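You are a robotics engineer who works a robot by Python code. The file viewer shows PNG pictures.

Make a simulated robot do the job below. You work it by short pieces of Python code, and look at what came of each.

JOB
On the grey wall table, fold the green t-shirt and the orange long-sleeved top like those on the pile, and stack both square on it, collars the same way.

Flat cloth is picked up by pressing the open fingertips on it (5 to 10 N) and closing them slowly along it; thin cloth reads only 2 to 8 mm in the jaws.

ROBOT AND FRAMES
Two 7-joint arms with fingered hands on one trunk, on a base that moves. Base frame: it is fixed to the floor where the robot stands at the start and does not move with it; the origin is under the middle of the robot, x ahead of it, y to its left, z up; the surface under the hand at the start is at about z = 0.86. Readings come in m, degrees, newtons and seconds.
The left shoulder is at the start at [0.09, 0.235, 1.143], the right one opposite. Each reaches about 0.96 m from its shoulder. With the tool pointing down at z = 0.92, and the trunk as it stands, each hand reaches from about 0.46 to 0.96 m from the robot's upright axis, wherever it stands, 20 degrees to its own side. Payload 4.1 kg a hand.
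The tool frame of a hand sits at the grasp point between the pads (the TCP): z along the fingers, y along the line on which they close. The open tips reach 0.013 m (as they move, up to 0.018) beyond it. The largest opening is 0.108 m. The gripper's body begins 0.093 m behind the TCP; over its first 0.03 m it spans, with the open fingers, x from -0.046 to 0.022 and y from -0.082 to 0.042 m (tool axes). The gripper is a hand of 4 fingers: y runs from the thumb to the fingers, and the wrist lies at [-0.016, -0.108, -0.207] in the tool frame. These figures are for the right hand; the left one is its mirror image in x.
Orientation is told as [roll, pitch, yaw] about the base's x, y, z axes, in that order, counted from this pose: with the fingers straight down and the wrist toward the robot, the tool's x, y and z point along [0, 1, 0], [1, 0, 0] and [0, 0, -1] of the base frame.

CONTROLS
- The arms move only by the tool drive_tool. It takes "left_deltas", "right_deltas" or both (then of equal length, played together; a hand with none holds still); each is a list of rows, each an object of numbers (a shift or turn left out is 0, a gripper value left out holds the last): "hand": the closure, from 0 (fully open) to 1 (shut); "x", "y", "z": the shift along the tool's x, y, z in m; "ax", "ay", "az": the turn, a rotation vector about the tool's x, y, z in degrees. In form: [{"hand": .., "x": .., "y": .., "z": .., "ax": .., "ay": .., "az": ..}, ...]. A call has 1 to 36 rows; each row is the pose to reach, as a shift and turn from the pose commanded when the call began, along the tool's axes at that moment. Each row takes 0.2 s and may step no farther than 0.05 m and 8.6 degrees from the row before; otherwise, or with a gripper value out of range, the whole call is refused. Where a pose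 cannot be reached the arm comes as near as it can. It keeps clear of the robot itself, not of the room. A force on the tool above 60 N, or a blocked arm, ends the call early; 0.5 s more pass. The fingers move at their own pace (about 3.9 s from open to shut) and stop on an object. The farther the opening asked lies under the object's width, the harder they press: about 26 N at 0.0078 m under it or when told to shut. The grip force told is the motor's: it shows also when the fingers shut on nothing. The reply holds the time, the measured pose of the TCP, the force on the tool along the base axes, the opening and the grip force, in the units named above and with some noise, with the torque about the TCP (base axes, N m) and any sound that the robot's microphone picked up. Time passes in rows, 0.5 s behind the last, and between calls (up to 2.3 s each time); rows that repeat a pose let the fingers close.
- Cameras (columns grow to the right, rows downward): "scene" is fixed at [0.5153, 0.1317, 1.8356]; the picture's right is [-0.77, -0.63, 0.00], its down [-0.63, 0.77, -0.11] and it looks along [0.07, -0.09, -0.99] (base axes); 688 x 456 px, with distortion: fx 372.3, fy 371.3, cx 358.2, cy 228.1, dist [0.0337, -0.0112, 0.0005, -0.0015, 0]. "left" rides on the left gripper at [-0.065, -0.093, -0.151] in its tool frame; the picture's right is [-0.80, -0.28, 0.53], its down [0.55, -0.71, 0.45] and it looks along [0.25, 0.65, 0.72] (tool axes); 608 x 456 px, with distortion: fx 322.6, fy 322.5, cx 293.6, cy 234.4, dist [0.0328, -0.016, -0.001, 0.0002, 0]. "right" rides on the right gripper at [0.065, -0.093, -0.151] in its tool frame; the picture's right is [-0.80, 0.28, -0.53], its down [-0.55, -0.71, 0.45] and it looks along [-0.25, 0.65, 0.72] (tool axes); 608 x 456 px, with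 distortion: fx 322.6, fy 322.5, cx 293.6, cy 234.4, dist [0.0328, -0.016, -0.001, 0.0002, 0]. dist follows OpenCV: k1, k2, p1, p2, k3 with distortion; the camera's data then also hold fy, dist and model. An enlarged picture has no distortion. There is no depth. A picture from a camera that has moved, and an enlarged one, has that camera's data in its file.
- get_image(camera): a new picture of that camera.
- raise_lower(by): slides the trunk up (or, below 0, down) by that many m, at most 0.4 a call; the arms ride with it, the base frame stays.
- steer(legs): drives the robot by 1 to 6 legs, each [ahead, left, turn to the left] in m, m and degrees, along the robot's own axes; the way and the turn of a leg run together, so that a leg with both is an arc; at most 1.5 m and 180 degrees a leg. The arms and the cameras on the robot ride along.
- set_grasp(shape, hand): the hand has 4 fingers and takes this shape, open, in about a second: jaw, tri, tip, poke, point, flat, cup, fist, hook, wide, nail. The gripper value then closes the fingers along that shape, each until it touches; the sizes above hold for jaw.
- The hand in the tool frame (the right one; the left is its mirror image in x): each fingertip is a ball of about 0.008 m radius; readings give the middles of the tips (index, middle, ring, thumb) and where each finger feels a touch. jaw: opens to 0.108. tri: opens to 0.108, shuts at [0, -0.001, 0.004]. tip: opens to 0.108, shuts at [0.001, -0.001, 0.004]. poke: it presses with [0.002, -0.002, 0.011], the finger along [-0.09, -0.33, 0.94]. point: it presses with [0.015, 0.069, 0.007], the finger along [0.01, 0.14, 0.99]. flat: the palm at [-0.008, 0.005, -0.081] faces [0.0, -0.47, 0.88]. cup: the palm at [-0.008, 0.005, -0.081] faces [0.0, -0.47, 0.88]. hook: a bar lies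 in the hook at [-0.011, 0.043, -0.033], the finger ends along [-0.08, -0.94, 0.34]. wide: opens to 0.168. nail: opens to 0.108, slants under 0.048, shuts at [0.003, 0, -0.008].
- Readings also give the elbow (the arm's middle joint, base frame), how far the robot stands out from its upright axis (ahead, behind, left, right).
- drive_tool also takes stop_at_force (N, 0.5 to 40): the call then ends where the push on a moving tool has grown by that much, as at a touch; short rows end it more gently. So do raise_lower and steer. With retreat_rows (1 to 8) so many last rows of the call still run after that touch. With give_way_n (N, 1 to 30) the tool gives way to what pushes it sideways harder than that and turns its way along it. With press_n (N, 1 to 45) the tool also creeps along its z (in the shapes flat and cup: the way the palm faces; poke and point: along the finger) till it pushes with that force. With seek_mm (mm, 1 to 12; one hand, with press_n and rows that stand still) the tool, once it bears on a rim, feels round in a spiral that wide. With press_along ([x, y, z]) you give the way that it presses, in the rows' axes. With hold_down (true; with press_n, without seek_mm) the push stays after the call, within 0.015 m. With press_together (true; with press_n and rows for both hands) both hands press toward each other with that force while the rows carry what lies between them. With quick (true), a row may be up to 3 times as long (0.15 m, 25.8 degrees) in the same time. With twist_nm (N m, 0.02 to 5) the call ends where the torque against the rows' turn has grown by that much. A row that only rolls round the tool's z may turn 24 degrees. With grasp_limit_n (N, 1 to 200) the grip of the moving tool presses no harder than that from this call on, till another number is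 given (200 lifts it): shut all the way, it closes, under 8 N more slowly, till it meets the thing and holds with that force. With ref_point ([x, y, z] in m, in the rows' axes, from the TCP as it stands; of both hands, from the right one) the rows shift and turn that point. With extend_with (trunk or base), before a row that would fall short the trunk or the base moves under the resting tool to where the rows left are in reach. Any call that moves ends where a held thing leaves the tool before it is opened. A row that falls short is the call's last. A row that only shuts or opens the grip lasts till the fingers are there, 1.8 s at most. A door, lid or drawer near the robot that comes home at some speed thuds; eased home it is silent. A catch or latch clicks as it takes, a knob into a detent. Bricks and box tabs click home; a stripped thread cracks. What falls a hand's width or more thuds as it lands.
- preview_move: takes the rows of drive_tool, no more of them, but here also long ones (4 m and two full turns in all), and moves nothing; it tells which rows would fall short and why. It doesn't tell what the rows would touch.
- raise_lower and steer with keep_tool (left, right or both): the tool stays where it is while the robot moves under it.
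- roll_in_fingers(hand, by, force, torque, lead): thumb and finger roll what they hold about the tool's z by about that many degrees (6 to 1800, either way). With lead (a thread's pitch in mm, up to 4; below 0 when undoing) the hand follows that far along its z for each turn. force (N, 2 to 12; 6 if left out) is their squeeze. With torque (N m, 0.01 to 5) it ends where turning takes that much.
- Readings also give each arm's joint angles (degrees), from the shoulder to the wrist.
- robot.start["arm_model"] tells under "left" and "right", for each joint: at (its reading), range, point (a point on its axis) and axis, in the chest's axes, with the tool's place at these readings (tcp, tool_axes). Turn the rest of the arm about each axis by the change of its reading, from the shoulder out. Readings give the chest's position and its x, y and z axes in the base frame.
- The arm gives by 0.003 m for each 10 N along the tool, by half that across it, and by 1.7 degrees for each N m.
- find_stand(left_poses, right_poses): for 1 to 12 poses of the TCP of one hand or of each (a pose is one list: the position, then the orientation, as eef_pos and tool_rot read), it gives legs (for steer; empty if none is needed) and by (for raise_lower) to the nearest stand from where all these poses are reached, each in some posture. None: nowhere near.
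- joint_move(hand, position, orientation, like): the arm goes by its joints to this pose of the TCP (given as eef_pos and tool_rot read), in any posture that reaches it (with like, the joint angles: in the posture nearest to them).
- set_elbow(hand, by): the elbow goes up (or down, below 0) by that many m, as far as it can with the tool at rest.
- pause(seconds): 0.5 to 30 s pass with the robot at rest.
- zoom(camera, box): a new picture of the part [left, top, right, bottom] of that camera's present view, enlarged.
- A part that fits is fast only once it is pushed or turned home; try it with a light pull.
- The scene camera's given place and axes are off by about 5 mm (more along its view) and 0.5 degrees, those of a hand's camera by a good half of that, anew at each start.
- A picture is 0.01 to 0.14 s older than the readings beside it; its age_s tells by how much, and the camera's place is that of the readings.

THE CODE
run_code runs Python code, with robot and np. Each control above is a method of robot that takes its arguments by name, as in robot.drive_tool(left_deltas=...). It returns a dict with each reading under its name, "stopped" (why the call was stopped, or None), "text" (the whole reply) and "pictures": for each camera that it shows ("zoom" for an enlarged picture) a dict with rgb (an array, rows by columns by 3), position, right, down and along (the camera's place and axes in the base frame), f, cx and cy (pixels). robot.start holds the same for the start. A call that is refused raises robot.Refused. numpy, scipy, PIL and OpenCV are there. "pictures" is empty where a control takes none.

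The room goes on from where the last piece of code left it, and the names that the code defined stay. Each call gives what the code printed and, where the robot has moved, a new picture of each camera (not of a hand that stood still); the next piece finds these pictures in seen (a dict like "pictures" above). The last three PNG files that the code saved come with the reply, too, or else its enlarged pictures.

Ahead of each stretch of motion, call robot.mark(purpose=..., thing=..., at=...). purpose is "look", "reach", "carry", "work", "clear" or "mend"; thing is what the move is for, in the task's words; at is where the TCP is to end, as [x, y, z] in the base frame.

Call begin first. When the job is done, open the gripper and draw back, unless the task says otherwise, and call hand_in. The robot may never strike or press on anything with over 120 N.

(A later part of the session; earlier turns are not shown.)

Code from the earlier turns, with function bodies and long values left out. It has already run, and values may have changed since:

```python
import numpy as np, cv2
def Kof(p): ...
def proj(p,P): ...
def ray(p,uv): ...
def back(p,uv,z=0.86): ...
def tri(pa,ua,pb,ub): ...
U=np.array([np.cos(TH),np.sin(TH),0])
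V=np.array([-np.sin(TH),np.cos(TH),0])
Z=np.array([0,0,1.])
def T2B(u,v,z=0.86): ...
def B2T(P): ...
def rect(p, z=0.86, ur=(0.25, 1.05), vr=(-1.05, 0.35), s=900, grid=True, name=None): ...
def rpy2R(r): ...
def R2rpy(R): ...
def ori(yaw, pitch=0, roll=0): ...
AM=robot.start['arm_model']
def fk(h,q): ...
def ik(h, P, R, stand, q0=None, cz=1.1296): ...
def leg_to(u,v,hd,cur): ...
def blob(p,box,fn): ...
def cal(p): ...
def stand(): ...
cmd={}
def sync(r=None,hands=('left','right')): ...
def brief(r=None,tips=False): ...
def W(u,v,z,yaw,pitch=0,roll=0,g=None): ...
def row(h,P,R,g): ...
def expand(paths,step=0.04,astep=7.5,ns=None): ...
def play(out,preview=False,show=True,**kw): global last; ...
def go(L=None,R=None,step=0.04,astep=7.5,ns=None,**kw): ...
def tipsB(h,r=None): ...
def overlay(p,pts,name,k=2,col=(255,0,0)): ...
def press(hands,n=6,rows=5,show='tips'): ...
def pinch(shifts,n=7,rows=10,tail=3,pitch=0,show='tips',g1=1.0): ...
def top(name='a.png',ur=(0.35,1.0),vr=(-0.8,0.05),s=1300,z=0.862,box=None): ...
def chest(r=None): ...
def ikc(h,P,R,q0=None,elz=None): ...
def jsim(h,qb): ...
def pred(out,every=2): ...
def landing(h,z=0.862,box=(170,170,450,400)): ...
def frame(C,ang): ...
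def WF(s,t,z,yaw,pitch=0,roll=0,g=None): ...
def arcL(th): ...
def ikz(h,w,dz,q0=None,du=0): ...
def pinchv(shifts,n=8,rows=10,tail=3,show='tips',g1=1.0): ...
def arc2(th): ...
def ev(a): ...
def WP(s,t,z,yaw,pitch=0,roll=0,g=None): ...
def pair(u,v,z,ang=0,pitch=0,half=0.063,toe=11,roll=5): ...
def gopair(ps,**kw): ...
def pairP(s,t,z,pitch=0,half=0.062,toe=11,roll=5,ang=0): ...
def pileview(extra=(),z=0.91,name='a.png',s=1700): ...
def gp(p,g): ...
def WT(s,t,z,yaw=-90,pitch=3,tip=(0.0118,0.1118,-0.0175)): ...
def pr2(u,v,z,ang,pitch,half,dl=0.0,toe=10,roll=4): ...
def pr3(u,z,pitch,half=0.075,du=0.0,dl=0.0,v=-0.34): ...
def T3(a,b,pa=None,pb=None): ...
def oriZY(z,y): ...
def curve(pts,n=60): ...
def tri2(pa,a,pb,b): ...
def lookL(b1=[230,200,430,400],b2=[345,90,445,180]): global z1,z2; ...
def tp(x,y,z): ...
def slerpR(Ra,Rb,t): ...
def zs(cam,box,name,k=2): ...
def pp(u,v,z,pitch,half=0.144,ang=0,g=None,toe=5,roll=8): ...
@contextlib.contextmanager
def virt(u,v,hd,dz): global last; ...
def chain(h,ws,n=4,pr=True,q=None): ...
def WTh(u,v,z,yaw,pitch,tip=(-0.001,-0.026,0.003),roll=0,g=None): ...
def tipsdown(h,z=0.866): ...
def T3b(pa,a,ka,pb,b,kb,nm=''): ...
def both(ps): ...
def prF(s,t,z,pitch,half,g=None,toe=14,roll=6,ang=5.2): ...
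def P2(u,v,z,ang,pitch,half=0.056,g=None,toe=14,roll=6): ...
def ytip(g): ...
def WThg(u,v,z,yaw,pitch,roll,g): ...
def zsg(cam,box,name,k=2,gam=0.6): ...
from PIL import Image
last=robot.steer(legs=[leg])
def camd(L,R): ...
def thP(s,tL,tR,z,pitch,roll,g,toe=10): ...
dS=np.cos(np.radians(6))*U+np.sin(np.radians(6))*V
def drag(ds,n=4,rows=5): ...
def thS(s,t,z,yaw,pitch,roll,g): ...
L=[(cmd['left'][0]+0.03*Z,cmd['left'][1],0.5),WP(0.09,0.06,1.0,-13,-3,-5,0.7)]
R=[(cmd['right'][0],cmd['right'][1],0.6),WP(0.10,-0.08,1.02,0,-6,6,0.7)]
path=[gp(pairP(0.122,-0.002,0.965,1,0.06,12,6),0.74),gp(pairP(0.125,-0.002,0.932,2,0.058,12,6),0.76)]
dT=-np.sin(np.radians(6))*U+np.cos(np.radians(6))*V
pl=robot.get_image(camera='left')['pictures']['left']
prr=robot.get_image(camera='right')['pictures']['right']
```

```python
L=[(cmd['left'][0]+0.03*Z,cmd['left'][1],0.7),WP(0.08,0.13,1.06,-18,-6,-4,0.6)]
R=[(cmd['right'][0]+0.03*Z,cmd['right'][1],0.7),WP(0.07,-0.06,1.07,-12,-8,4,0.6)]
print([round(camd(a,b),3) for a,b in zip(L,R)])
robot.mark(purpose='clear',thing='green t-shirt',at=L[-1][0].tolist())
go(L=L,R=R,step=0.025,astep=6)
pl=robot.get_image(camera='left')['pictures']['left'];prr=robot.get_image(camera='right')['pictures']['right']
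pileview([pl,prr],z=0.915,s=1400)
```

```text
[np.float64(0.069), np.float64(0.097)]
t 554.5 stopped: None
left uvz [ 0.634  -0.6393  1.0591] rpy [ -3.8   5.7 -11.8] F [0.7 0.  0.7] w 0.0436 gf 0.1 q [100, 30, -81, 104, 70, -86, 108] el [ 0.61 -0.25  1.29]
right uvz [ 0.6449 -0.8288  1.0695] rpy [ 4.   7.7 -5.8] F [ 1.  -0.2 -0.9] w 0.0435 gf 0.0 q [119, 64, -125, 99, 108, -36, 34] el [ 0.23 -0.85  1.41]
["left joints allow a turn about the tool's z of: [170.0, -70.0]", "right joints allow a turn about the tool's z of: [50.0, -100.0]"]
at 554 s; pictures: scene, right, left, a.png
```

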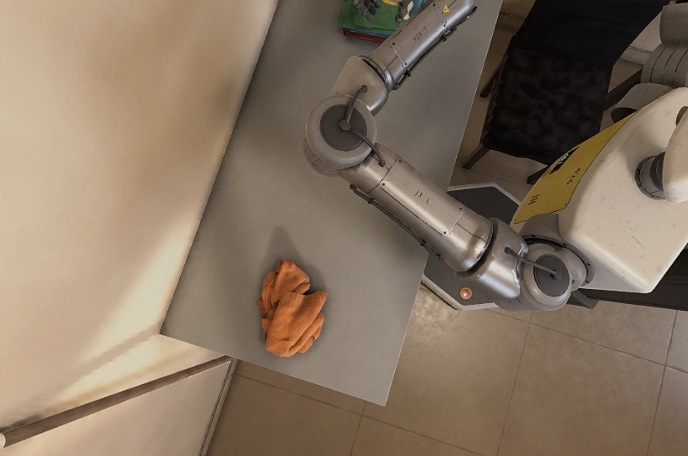

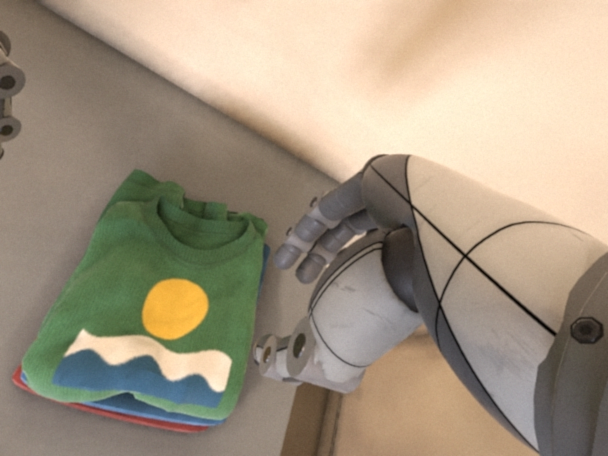

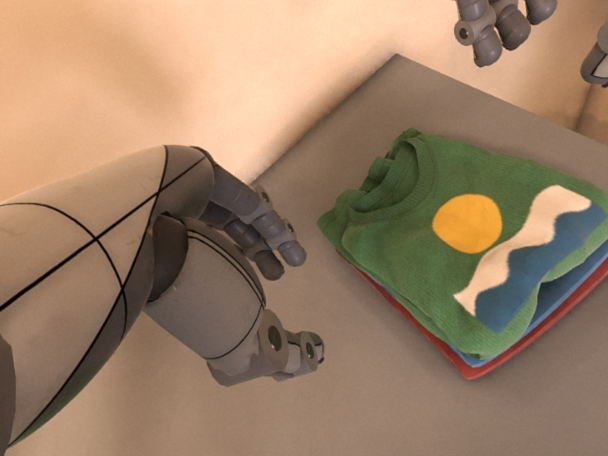

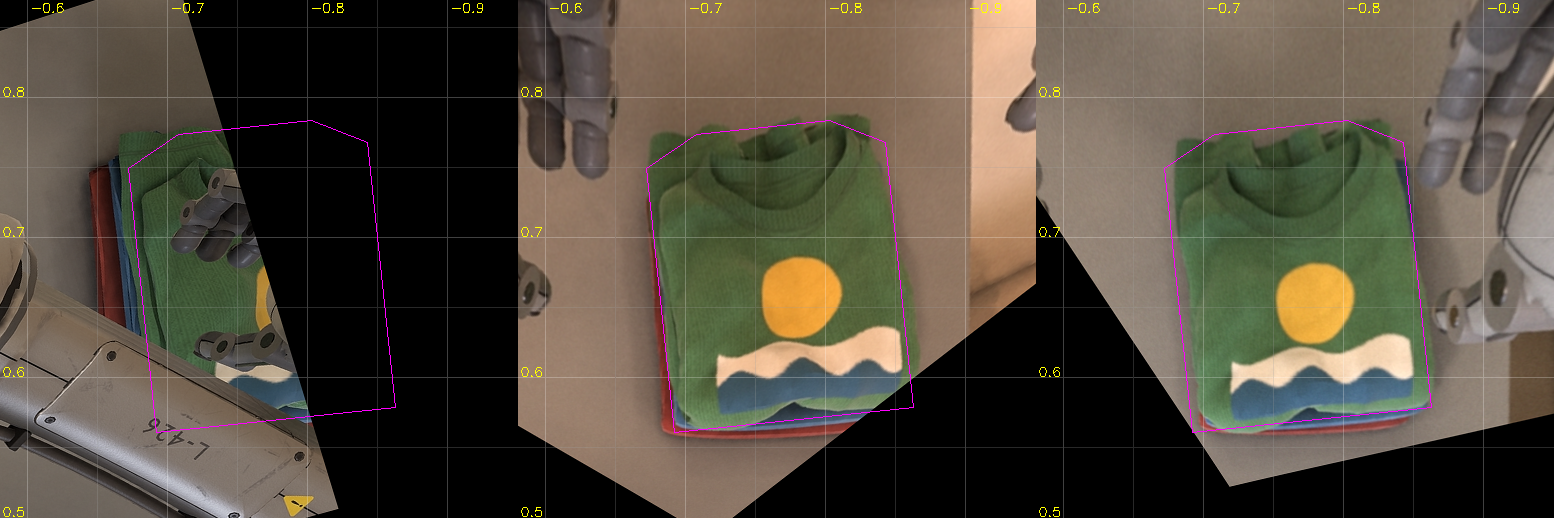

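```python
zo=zs('scene',[235,245,345,370],'b.png',2.2)
_=top('a.png',ur=(0.52,0.82),vr=(-0.09,0.23),s=3000,z=0.89)
print(zo['rgb'].shape)
```

```text
(452, 688, 3)
at 554 s; pictures: b.png, a.png
```

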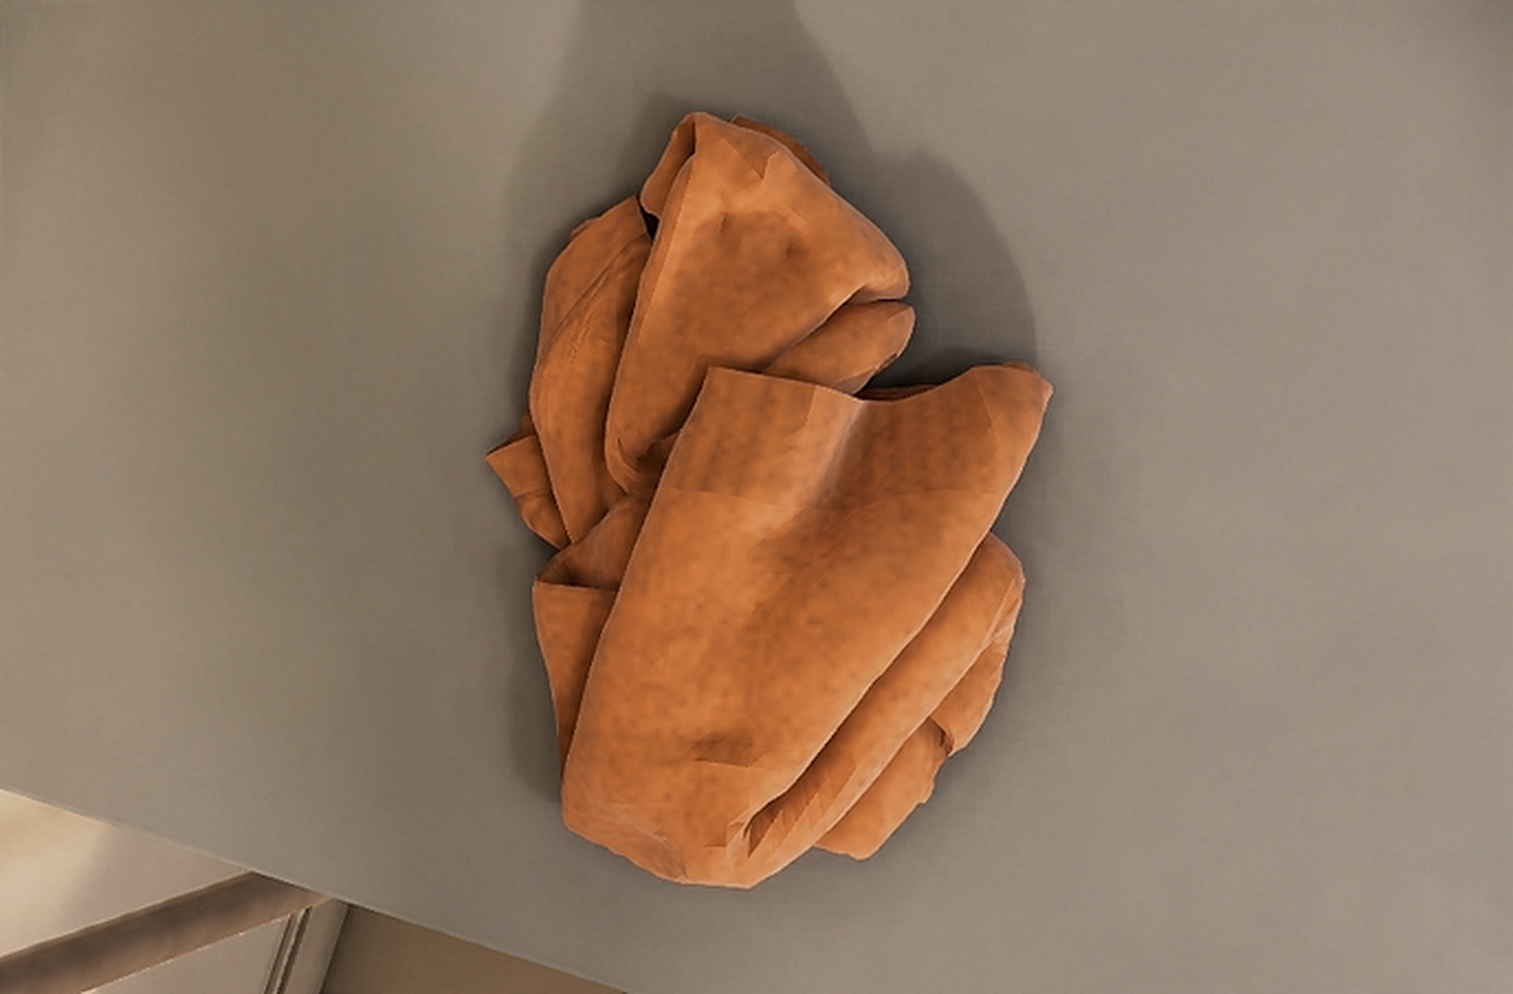

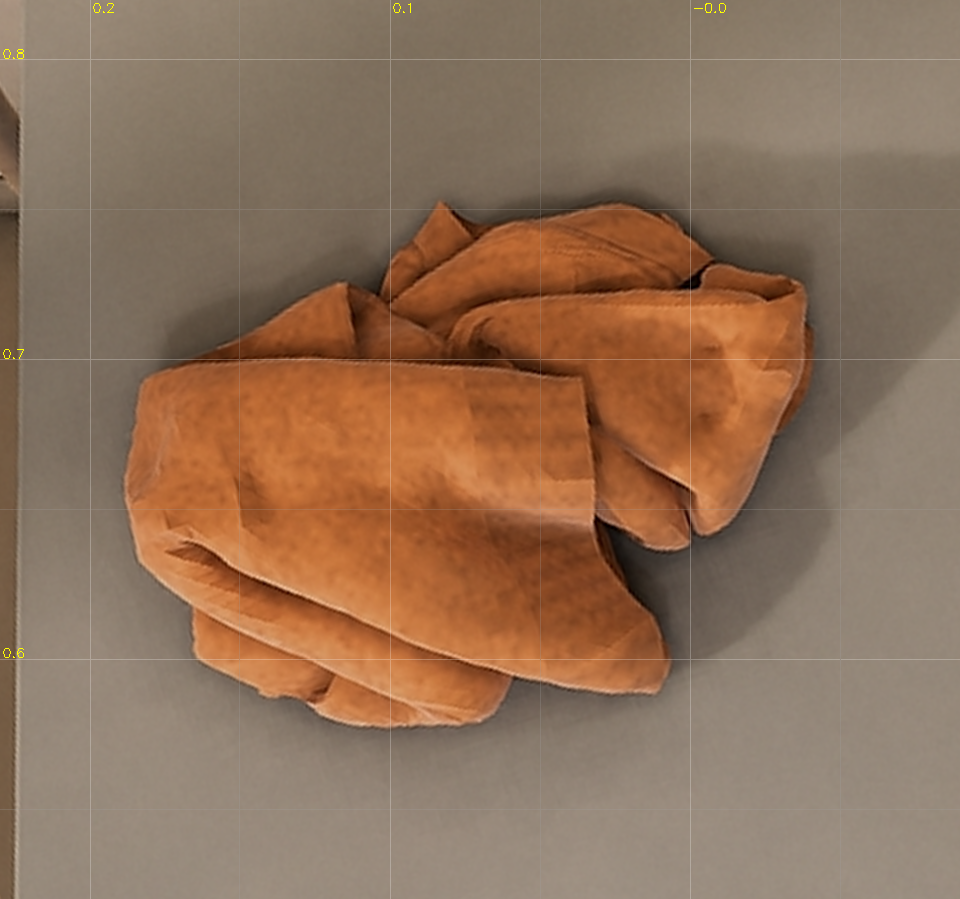

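```python
robot.mark(purpose='reach',thing='orange long-sleeved top',at=T2B(0.58,-0.14,1.02).tolist())
leg=leg_to(-0.03,-0.10,0,last['robot x, y, heading']);print(leg)
last=robot.steer(legs=[leg]);sync();brief();print(stand())
```

```text
[-0.15576702361981756, 0.1896830831875873, 22.2]
t 556.9 stopped: None
left uvz [ 0.6023 -0.1929  1.0586] rpy [-3.8  5.7 10.3] F [-0.3 -0.5 -2.1] w 0.0436 gf 0.0 q [100, 30, -81, 104, 70, -86, 108] el [0.44 0.16 1.29]
right uvz [ 0.683  -0.364   1.0686] rpy [ 4.   7.7 16.3] F [-0.3  0.1  0.1] w 0.0435 gf 0.0 q [119, 64, -125, 99, 108, -36, 34] el [ 0.31 -0.54  1.41]
(np.float64(-0.03129979029127918), np.float64(-0.10034392421926673), np.float64(-0.3999999999999986))
at 557 s; pictures: scene, right, left
```

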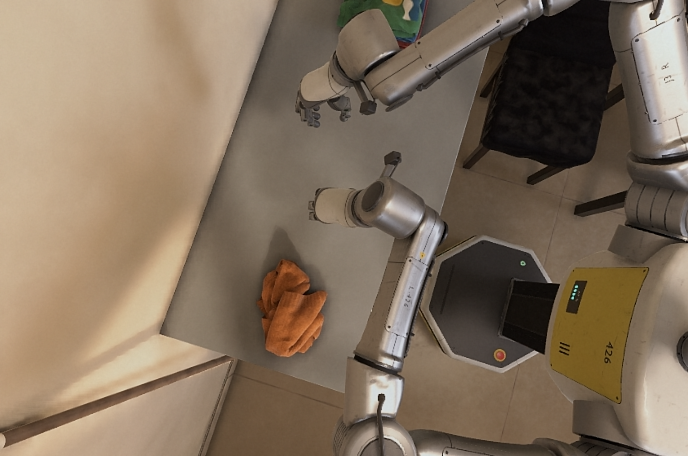

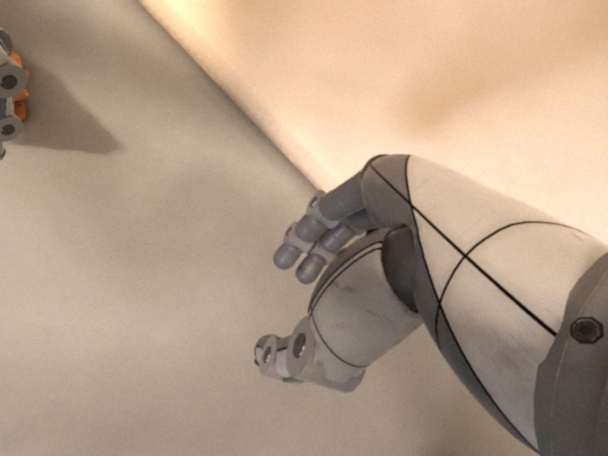

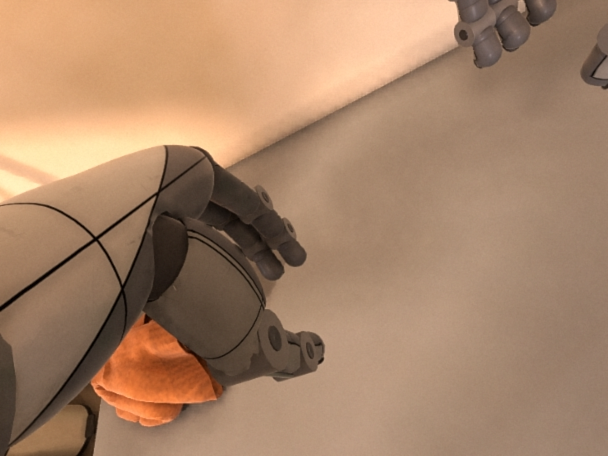

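```python
L=[W(0.56,-0.02,1.09,0,5,0,0.6),W(0.52,0.16,1.10,-15,5,0,0.6)]
R=[W(0.66,-0.26,1.05,42,5,2,0.55),W(0.62,-0.13,1.0,66,20,0,0.5)]
o=expand({'left':L,'right':R},step=0.035,astep=7);pred(o,3);play(o,preview=True)
```

```text
left 0 [ 0.595 -0.164  1.064] [ 99.  34. -82. 109.  68. -86. 108.] 0.0 [0.43 0.19 1.29]
left 3 [ 0.574 -0.078  1.08 ] [ 98.  48. -82. 124.  62. -85. 104.] 0.0 [0.41 0.28 1.3 ]
left 6 [0.553 0.01  1.092] [ 94.  63. -82. 135.  58. -80.  96.] 0.0 [0.35 0.37 1.31]
left 9 [0.533 0.1   1.097] [ 91.  81. -81. 141.  59. -66.  80.] 0.0 [0.26 0.44 1.31]
left 11 [0.52 0.16 1.1 ] [ 89.  93. -81. 141.  64. -56.  66.] 0.0 [0.19 0.48 1.31]
right 0 [ 0.679 -0.347  1.066] [ 118.   63. -124.  101.  106.  -33.   32.] 0.0 [ 0.32 -0.54  1.4 ]
right 3 [ 0.668 -0.295  1.056] [ 117.   63. -122.  106.  100.  -24.   29.] 0.0 [ 0.32 -0.54  1.4 ]
right 6 [ 0.653 -0.238  1.042] [ 114.   62. -121.  111.   92.  -14.   27.] 0.0 [ 0.33 -0.54  1.38]
right 9 [ 0.633 -0.173  1.017] [ 101.   61. -110.  113.   74.   -9.   30.] 0.0 [ 0.35 -0.55  1.32]
right 11 [ 0.62 -0.13  1.  ] [  95.   58. -105.  112.   68.   -5.   28.] 0.0 [ 0.37 -0.55  1.29]
12 rows; every row is in reach
left fingertips at the last pose, as now bent (base frame): [[0.45, 0.342, 1.098], [0.447, 0.36, 1.098], [0.446, 0.378, 1.102], [0.39, 0.345, 1.094]]
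right fingertips at the last pose, as now bent (base frame): [[0.615, 0.146, 1.006], [0.634, 0.145, 1.006], [0.651, 0.144, 1.01], [0.624, 0.089, 0.987]]
at 557 s; pictures: scene
```

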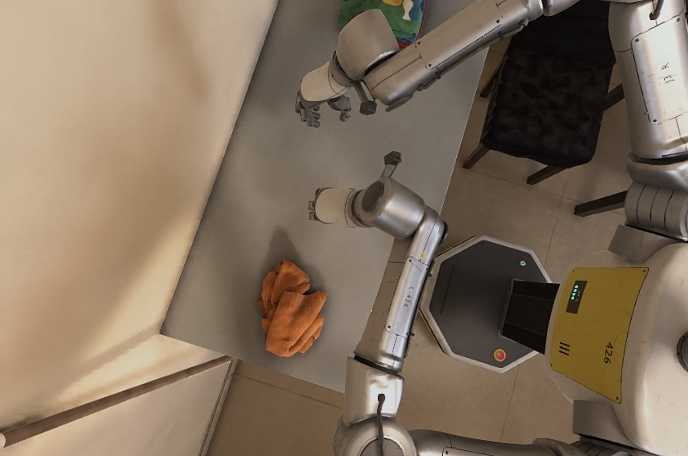

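```python
w=W(0.62,-0.13,1.0,66,20,0)
for elz in (1.2,1.12,1.05):
    q,e,er,el=ikc('right',w[0],w[1],[70,45,-55,100,50,-45,20],elz);print(q.round(0),e,er,el.round(2))
q,e,er,el=ikc('right',w[0],w[1],[70,45,-55,100,50,-45,20],1.1);jsim('right',q)
for w2 in (W(0.69,0.04,0.93,80,45,0),W(0.69,0.04,0.93,60,30,0),W(0.62,0.02,0.92,70,50,0)):
    q2,e,er,el=ikc('right',w2[0],w2[1],q,1.08);print(q2.round(0),e,er,el.round(2))
print(AM['right']['range'])
```

```text
[ 76.  58. -77. 113.  78. -25.  11.] 3.938275865335132e-07 0.0003464137338536855 [ 0.36 -0.57  1.2 ]
[ 63.  52. -57. 112.  76. -40.   5.] 3.042283418141756e-07 0.00025898470759354954 [ 0.36 -0.57  1.12]
[ 53.  44. -42. 112.  73. -53.   0.] 3.318871705384872e-07 0.0002220689239836354 [ 0.35 -0.54  1.05]
0.0 tcp [ 0.679 -0.364  1.071] el [ 0.313 -0.543  1.406] wr [ 0.61 -0.42  1.29]
0.12 tcp [ 0.671 -0.315  1.04 ] el [ 0.336 -0.542  1.375] wr [ 0.61 -0.38  1.26]
0.25 tcp [ 0.659 -0.269  1.015] el [ 0.354 -0.542  1.341] wr [ 0.61 -0.34  1.23]
0.38 tcp [ 0.647 -0.227  0.996] el [ 0.367 -0.544  1.304] wr [ 0.61 -0.32  1.21]
0.5 tcp [ 0.634 -0.19   0.985] el [ 0.376 -0.546  1.265] wr [ 0.6  -0.29  1.19]
0.62 tcp [ 0.625 -0.161  0.981] el [ 0.379 -0.549  1.224] wr [ 0.59 -0.28  1.18]
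0.75 tcp [ 0.618 -0.14   0.983] el [ 0.377 -0.553  1.183] wr [ 0.58 -0.28  1.17]
0.88 tcp [ 0.617 -0.129  0.99 ] el [ 0.37  -0.557  1.141] wr [ 0.57 -0.28  1.16]
1.0 tcp [ 0.62 -0.13  1.  ] el [ 0.356 -0.562  1.1  ] wr [ 0.56 -0.29  1.16]
[ 67.  25. -60.  67. 144. -31. -77.] 2.375561418055053e-06 0.001514739415136202 [ 0.42 -0.4   1.07]
[ 68.  29. -75.  87.  40. -18.  36.] 1.5909138420838013e-06 0.0012463492292910494 [ 0.42 -0.42  1.08]
[ 52.  33. -67.  98.  56.  -0.   4.] 4.6595107235606114e-05 0.03782912700253169 [ 0.36 -0.48  1.  ]
[[-66.0, 170.0], [-23.0, 147.0], [-147.0, 147.0], [2.0, 144.0], [-164.0, 164.0], [-115.0, 115.0], [-172.0, 172.0]]
at 557 s; pictures: none, as the robot has not moved
```

```python
L=[W(0.58,-0.04,1.08,0,3,0,0.6),W(0.56,0.13,1.07,-15,0,0,0.6)]
go(L=L,step=0.04,show=False)
def jm(h,w,like):
    global last
    last=robot.joint_move(hand=h,position=w[0].tolist(),orientation=[float(x) for x in R2rpy(w[1])],like=[float(x) for x in like]);sync(hands=(h,));brief()
print(R2rpy(cmd['right'][1]),last['right_tool_rot'])
robot.mark(purpose='reach',thing='orange long-sleeved top',at=w[0].tolist())
jm('right',w,q)
```

```text
[ 4.   7.7 38.7] [3.9, 7.7, 38.7]
t 562.3 stopped: None
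left uvz [0.5595 0.1319 1.0702] rpy [  0.    0.1 -15.1] F [-1.  -0.8 -0.4] w 0.0436 gf 0.1 q [88, 82, -81, 133, 66, -60, 65] el [0.25 0.45 1.3 ]
right uvz [ 0.6197 -0.1303  0.9997] rpy [  0.2 -19.9  66. ] F [ 0.8 -1.  -0.1] w 0.0435 gf 0.0 q [59, 50, -51, 113, 76, -44, 4] el [ 0.35 -0.56  1.1 ]
at 562 s; pictures: scene, right, left
```

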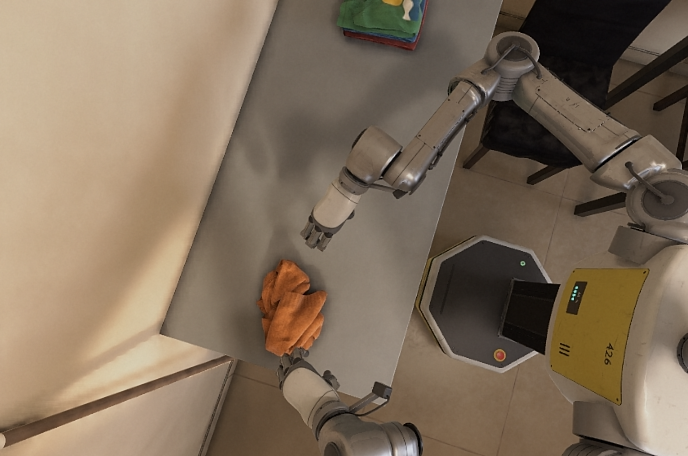

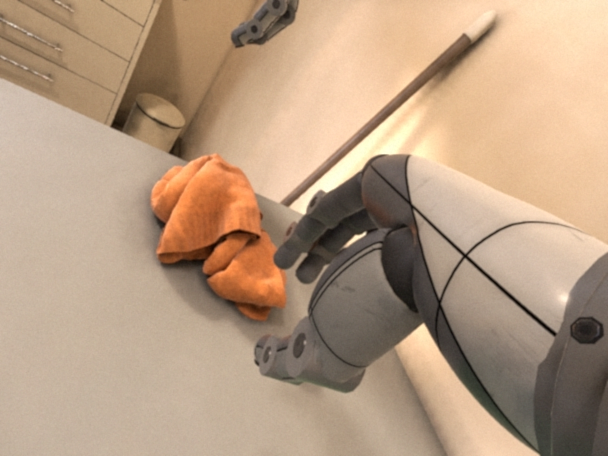

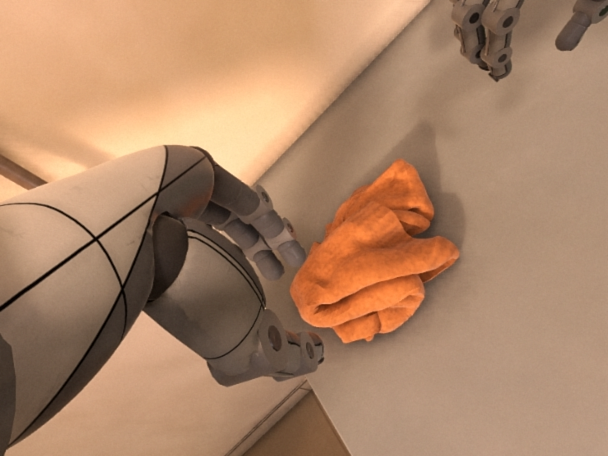

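```python
pr_=zs('right',[130,140,310,330],'a.png',2.2);pl_=zs('left',[280,150,470,355],'b.png',2.2)
```

```text
at 562 s; pictures: a.png, b.png
```

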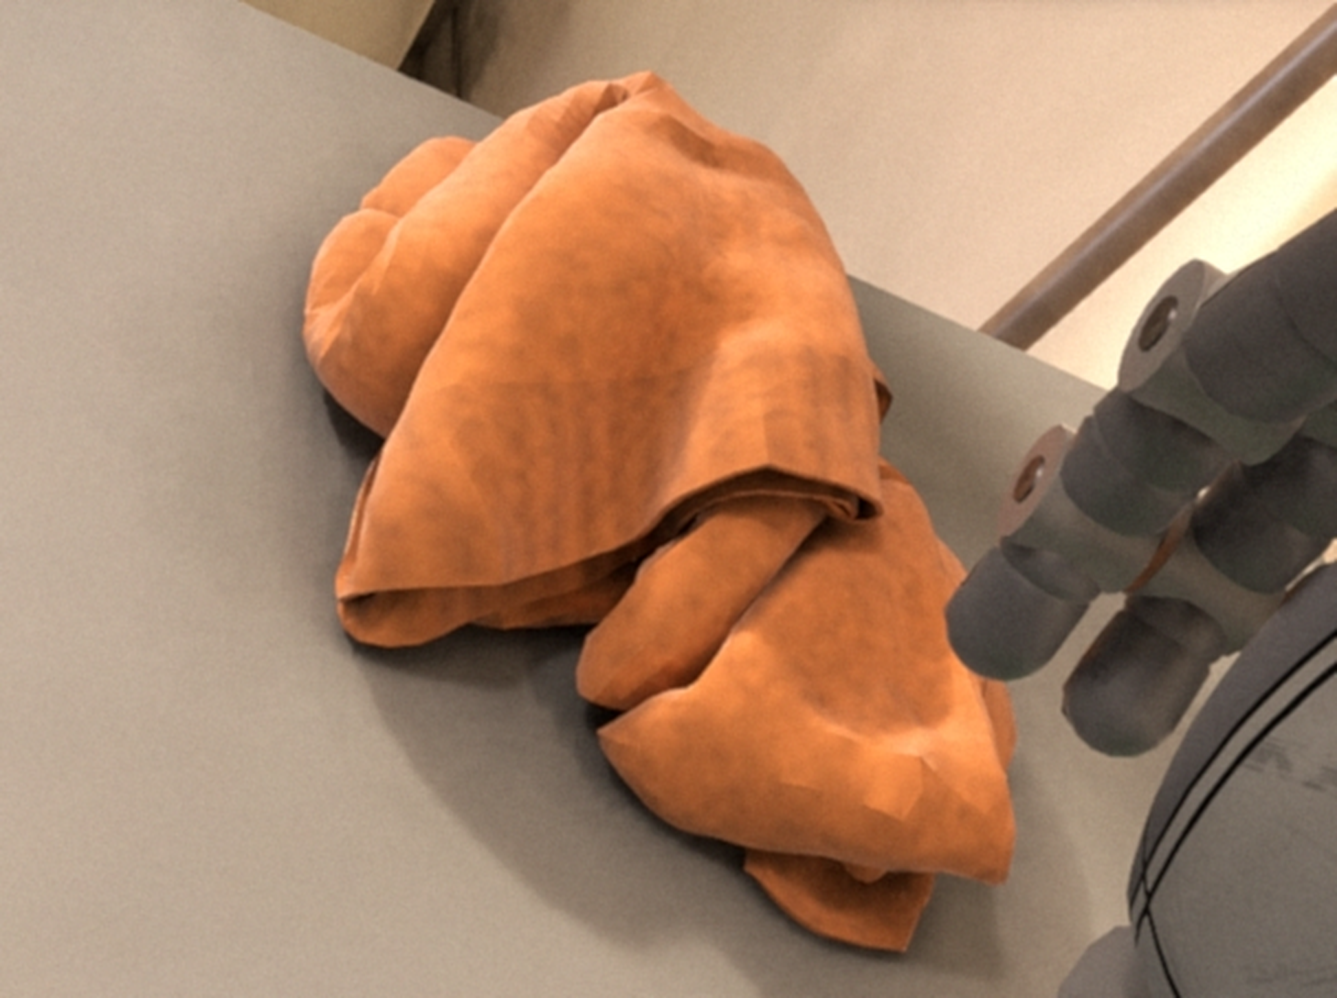

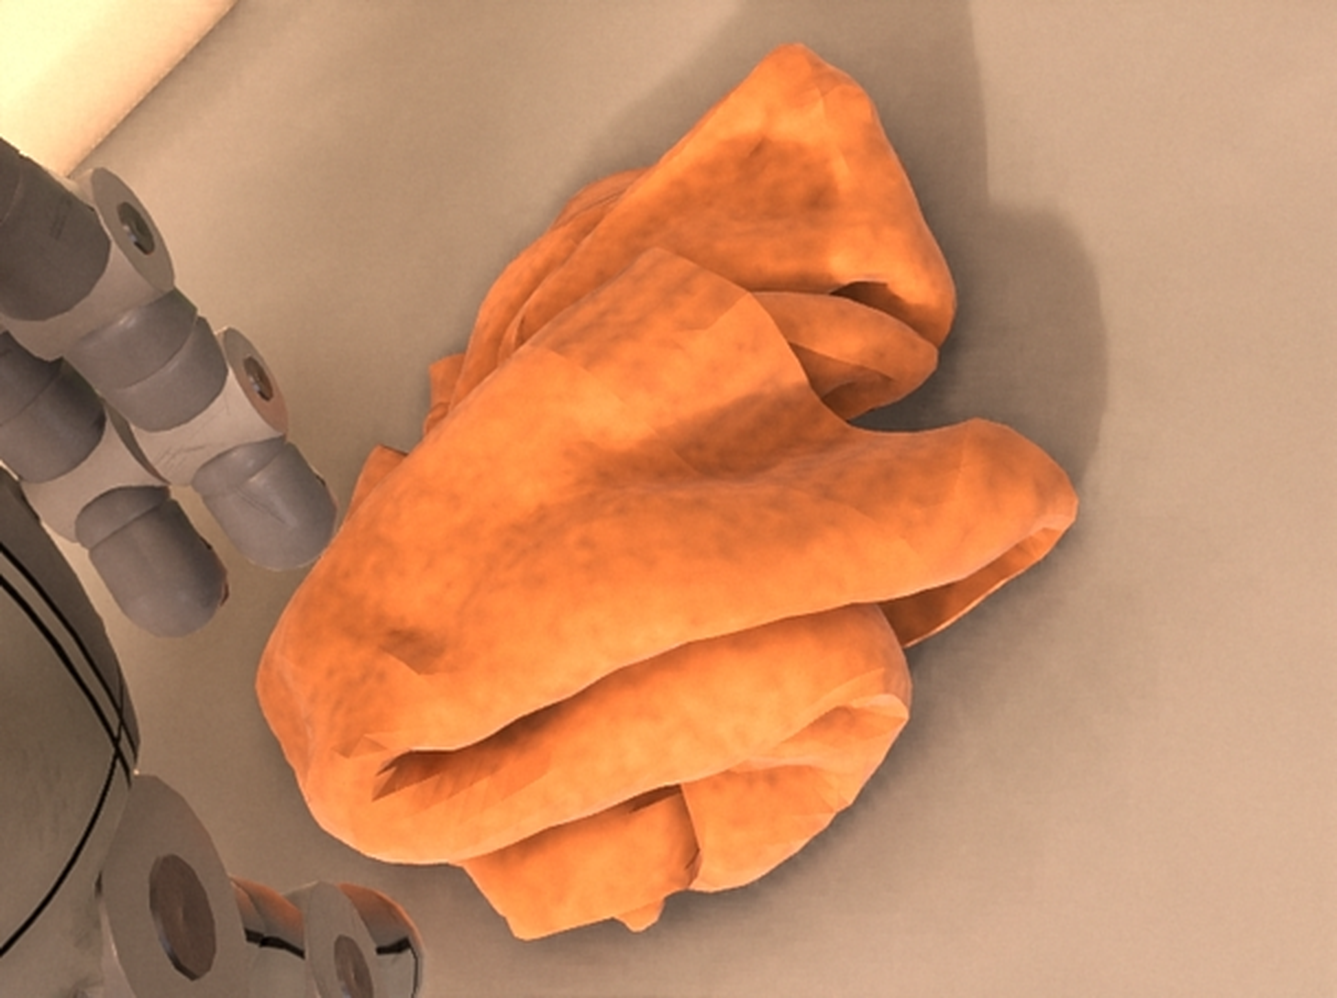

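```python
z1=zs('right',[150,215,225,275],'a.png',2);z2=zs('right',[205,205,280,262],'b.png',2);z3=zs('left',[395,225,470,290],'c.png',1.6)
```

```text
at 562 s; pictures: a.png, b.png, c.png
```

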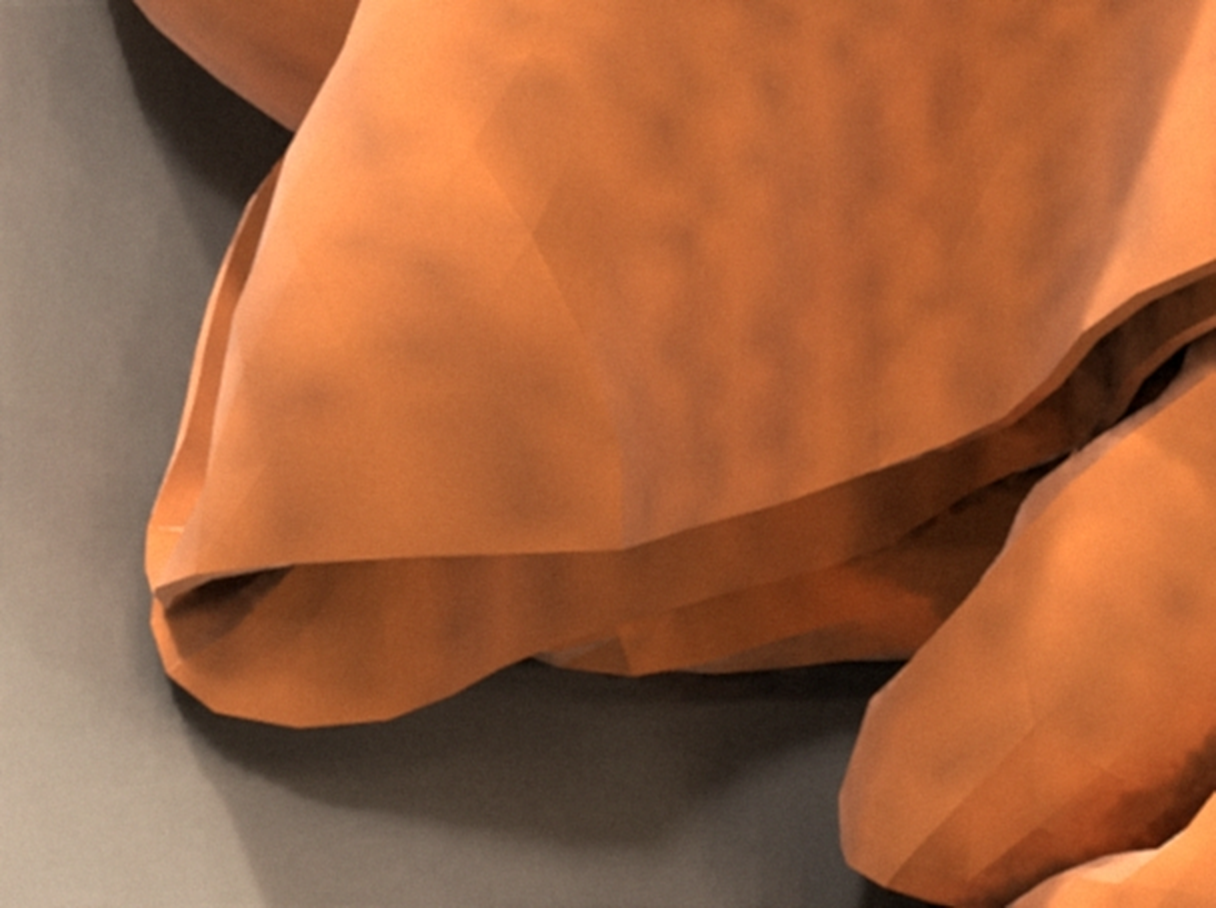

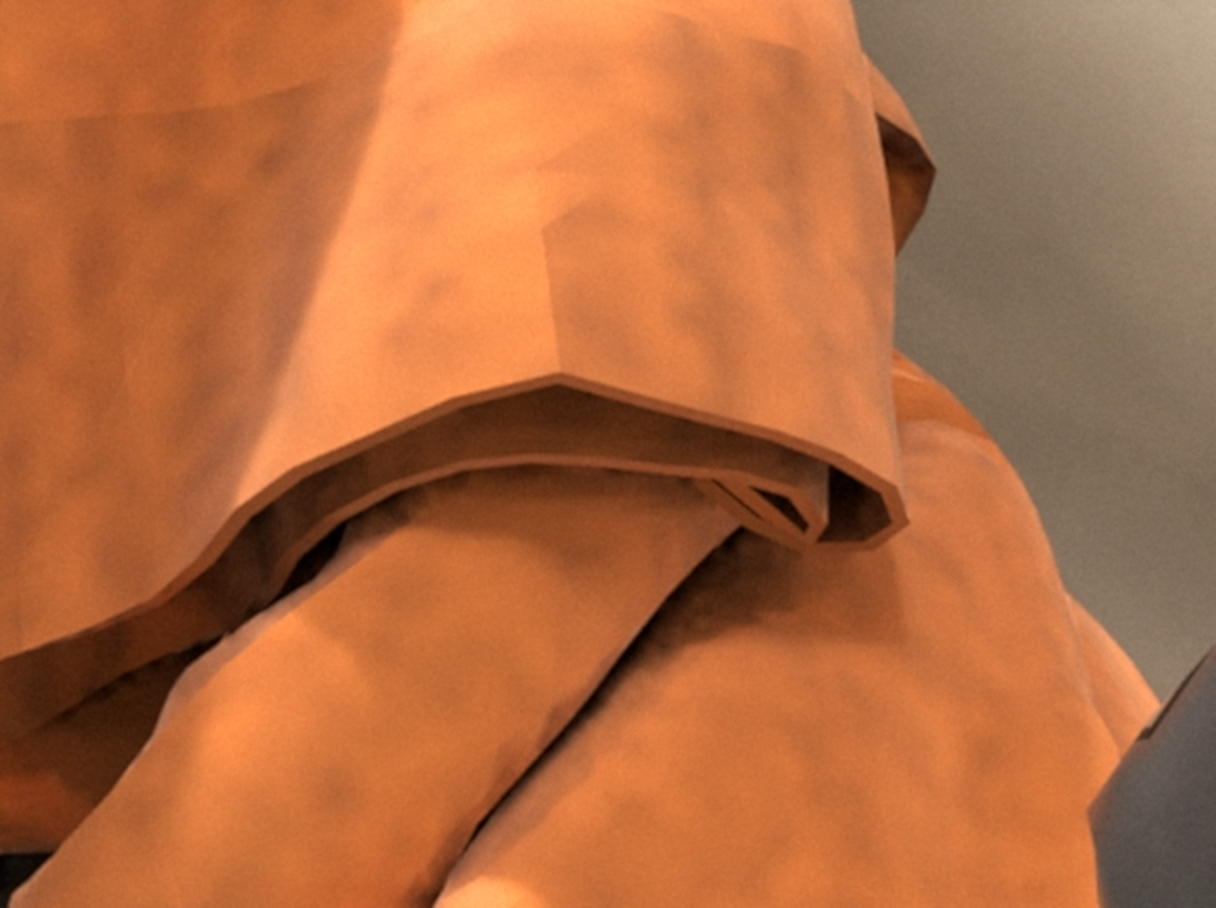

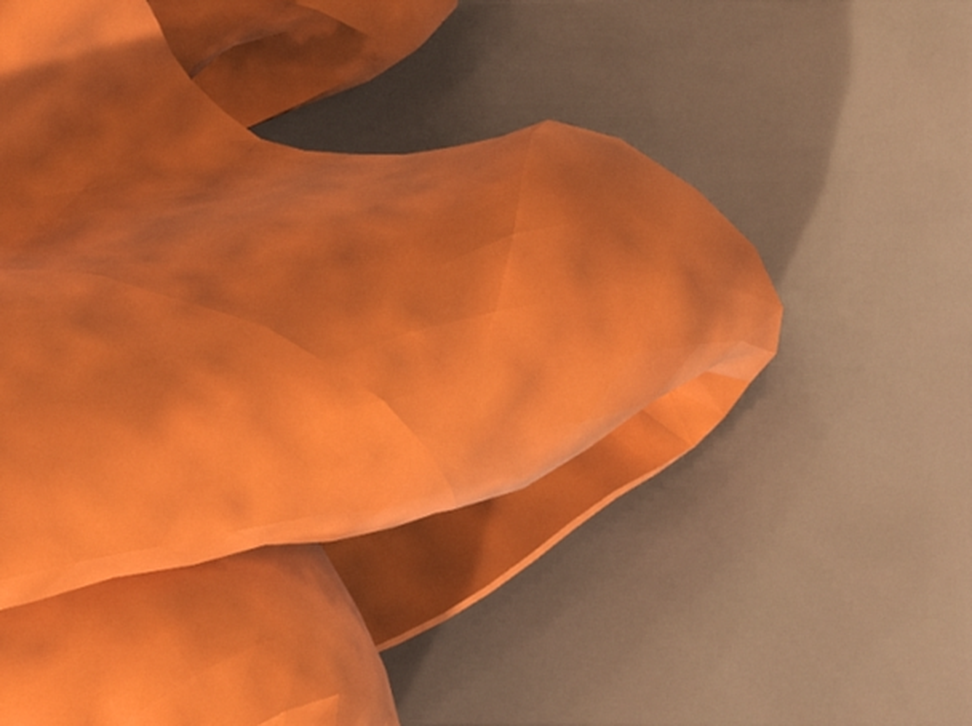

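```python
for nm,a,b in (('V',(158,595),(745,345)),('V2',(148,560),(776,352)),('kink',(622,548),(547,122))):
    P,e=tri(z1,np.array(a)/2,z3,np.array(b)/1.6);print(nm,B2T(P)[0].round(4),round(e,4))
for nm,a,b in (('far',(880,505),(655,250)),('peak',(770,465),(752,293)),('top',(650,75),(380,745))):
    P,e=tri(pr_,np.array(a)/2.2,pl_,np.array(b)/2.2);print(nm,B2T(P)[0].round(4),round(e,4))
zsc=cal(robot.zoom(camera='scene',box=[290,275,340,320])['pictures']['zoom']);Image.fromarray(zsc['rgb']).resize((1376,912)).save('a.png')
for yaw,p in ((20,45),(35,45),(45,40),(45,55)):
    w=W(0.6,0.015,0.885,yaw,p)
    for elz in (1.05,1.15):
        q,e,er,el=ikc('left',w[0],w[1],[70,40,-70,110,10,-90,110],elz);print(yaw,p,q.round(0),round(e,3),round(er,1),el.round(2))
```

```text
V [0.5959 0.0131 0.8648] 0.0055
V2 [0.593  0.0126 0.8679] 0.0037
kink [0.6192 0.0105 0.8824] 0.0032
far [0.6902 0.0293 0.9175] 0.0029
peak [0.6594 0.025  0.9209] 0.0027
top [0.6407 0.1545 0.927 ] 0.0022
20 45 [  62.   36. -101.  112.  -14. -113.  120.] 0.0 0.0 [0.39 0.28 1.05]
20 45 [  69.   35. -109.  114.   -7. -114.  128.] 0.0 0.1 [0.41 0.26 1.09]
35 45 [  41.   21.  -71.   99.  -36. -114.   94.] 0.0 0.0 [0.32 0.22 0.92]
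35 45 [  41.   21.  -71.   99.  -36. -114.   94.] 0.0 0.0 [0.32 0.22 0.92]
45 40 [  36.   10.  -56.   92.  -44. -114.   85.] 0.0 0.0 [0.29 0.16 0.88]
45 40 [  36.   10.  -56.   92.  -44. -114.   85.] 0.0 0.0 [0.29 0.16 0.88]
45 55 [  36.   12.  -64.   84.  -54. -114.   91.] 0.0 0.0 [0.29 0.17 0.88]
45 55 [  36.   12.  -64.   84.  -54. -114.   91.] 0.0 0.0 [0.29 0.17 0.88]
at 562 s; pictures: a.png
```

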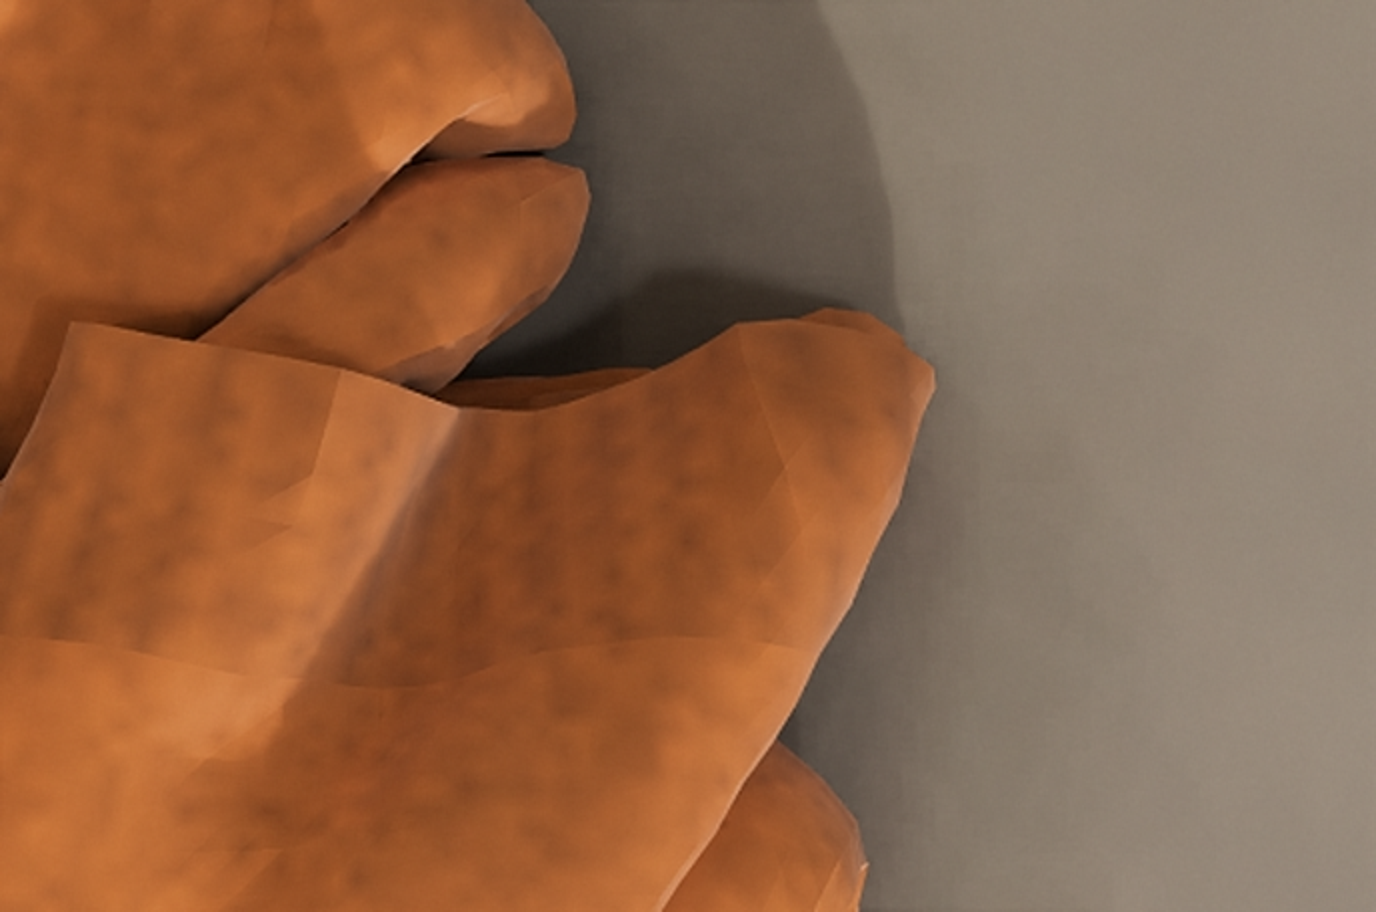

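```python
yw=30;dy=np.array([np.cos(np.radians(yw)),np.sin(np.radians(yw))])
c=np.array([0.594,0.0135])+dy*0.009
L=[W(0.585,0.07,1.01,8,2,0,0.68),W(c[0],c[1],0.945,yw,5,0,0.73),W(c[0],c[1],0.905,yw,5,0,0.73)]
R=[W(0.625,-0.17,0.995,66,22,0,0.5),W(0.63,-0.20,0.985,66,24,0,0.5),W(0.63,-0.205,0.98,66,25,0,0.5)]
o=expand({'left':L,'right':R},step=0.03,astep=6);pred(o,4)
robot.mark(purpose='reach',thing='orange long-sleeved top',at=L[-1][0].tolist())
play(o,show='tips')
z1=zs('left',[230,220,430,400],'a.png',1.6);z2=zs('right',[120,150,300,300],'b.png',1.6)
```

```text
left 0 [0.566 0.115 1.055] [ 86.  77. -82. 133.  60. -65.  75.] 0.0 [0.28 0.44 1.29]
left 4 [0.589 0.057 0.994] [ 84.  60. -86. 128.  48. -85. 106.] 0.0 [0.36 0.37 1.24]
left 8 [0.602 0.018 0.925] [ 80.  45. -90. 120.  45. -97. 125.] 0.0 [0.41 0.3  1.19]
left 9 [0.602 0.018 0.905] [ 79.  44. -91. 118.  43. -96. 125.] 0.0 [0.41 0.3  1.17]
right 0 [ 0.621 -0.14   0.999] [ 58.  51. -51. 112.  78. -44.   1.] 0.0 [ 0.35 -0.57  1.1 ]
right 4 [ 0.626 -0.178  0.992] [ 55.  55. -48. 111.  84. -41.  -7.] 0.0 [ 0.33 -0.59  1.1 ]
right 8 [ 0.63  -0.202  0.982] [ 52.  56. -46. 110.  89. -40. -14.] 0.0 [ 0.31 -0.6   1.09]
right 9 [ 0.63  -0.205  0.98 ] [ 51.  57. -46. 110.  90. -39. -15.] 0.0 [ 0.31 -0.6   1.09]
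t 565.5 stopped: None
left uvz [0.6025 0.0181 0.9054] rpy [ 0.  -4.9 29.7] F [-1.1 -1.1  0. ] w 0.0308 gf 0.2 q [80, 45, -93, 120, 43, -95, 126] el [0.41 0.3  1.18]
   tips [[-0.0088, 0.0225, 0.0042], [0.0091, 0.0221, 0.0044], [0.0268, 0.0228, 0.0014], [0.001, -0.0223, 0.0028]] {}
right uvz [ 0.6308 -0.2046  0.9802] rpy [ -0.1 -25.1  66.1] F [ 1.7 -1.8  1.1] w 0.0533 gf 0.0 q [52, 57, -47, 111, 89, -38, -14] el [ 0.31 -0.61  1.09]
   tips [[0.0089, 0.0344, 0.0042], [-0.0096, 0.0344, 0.0036], [-0.0282, 0.0349, -0.0002], [-0.0036, -0.0349, 0.003]] {}
["left joints allow a turn about the tool's z of: [90.0, -50.0]", "right joints allow a turn about the tool's z of: [160.0, -170.0]"]
at 566 s; pictures: scene, right, left, a.png, b.png
```

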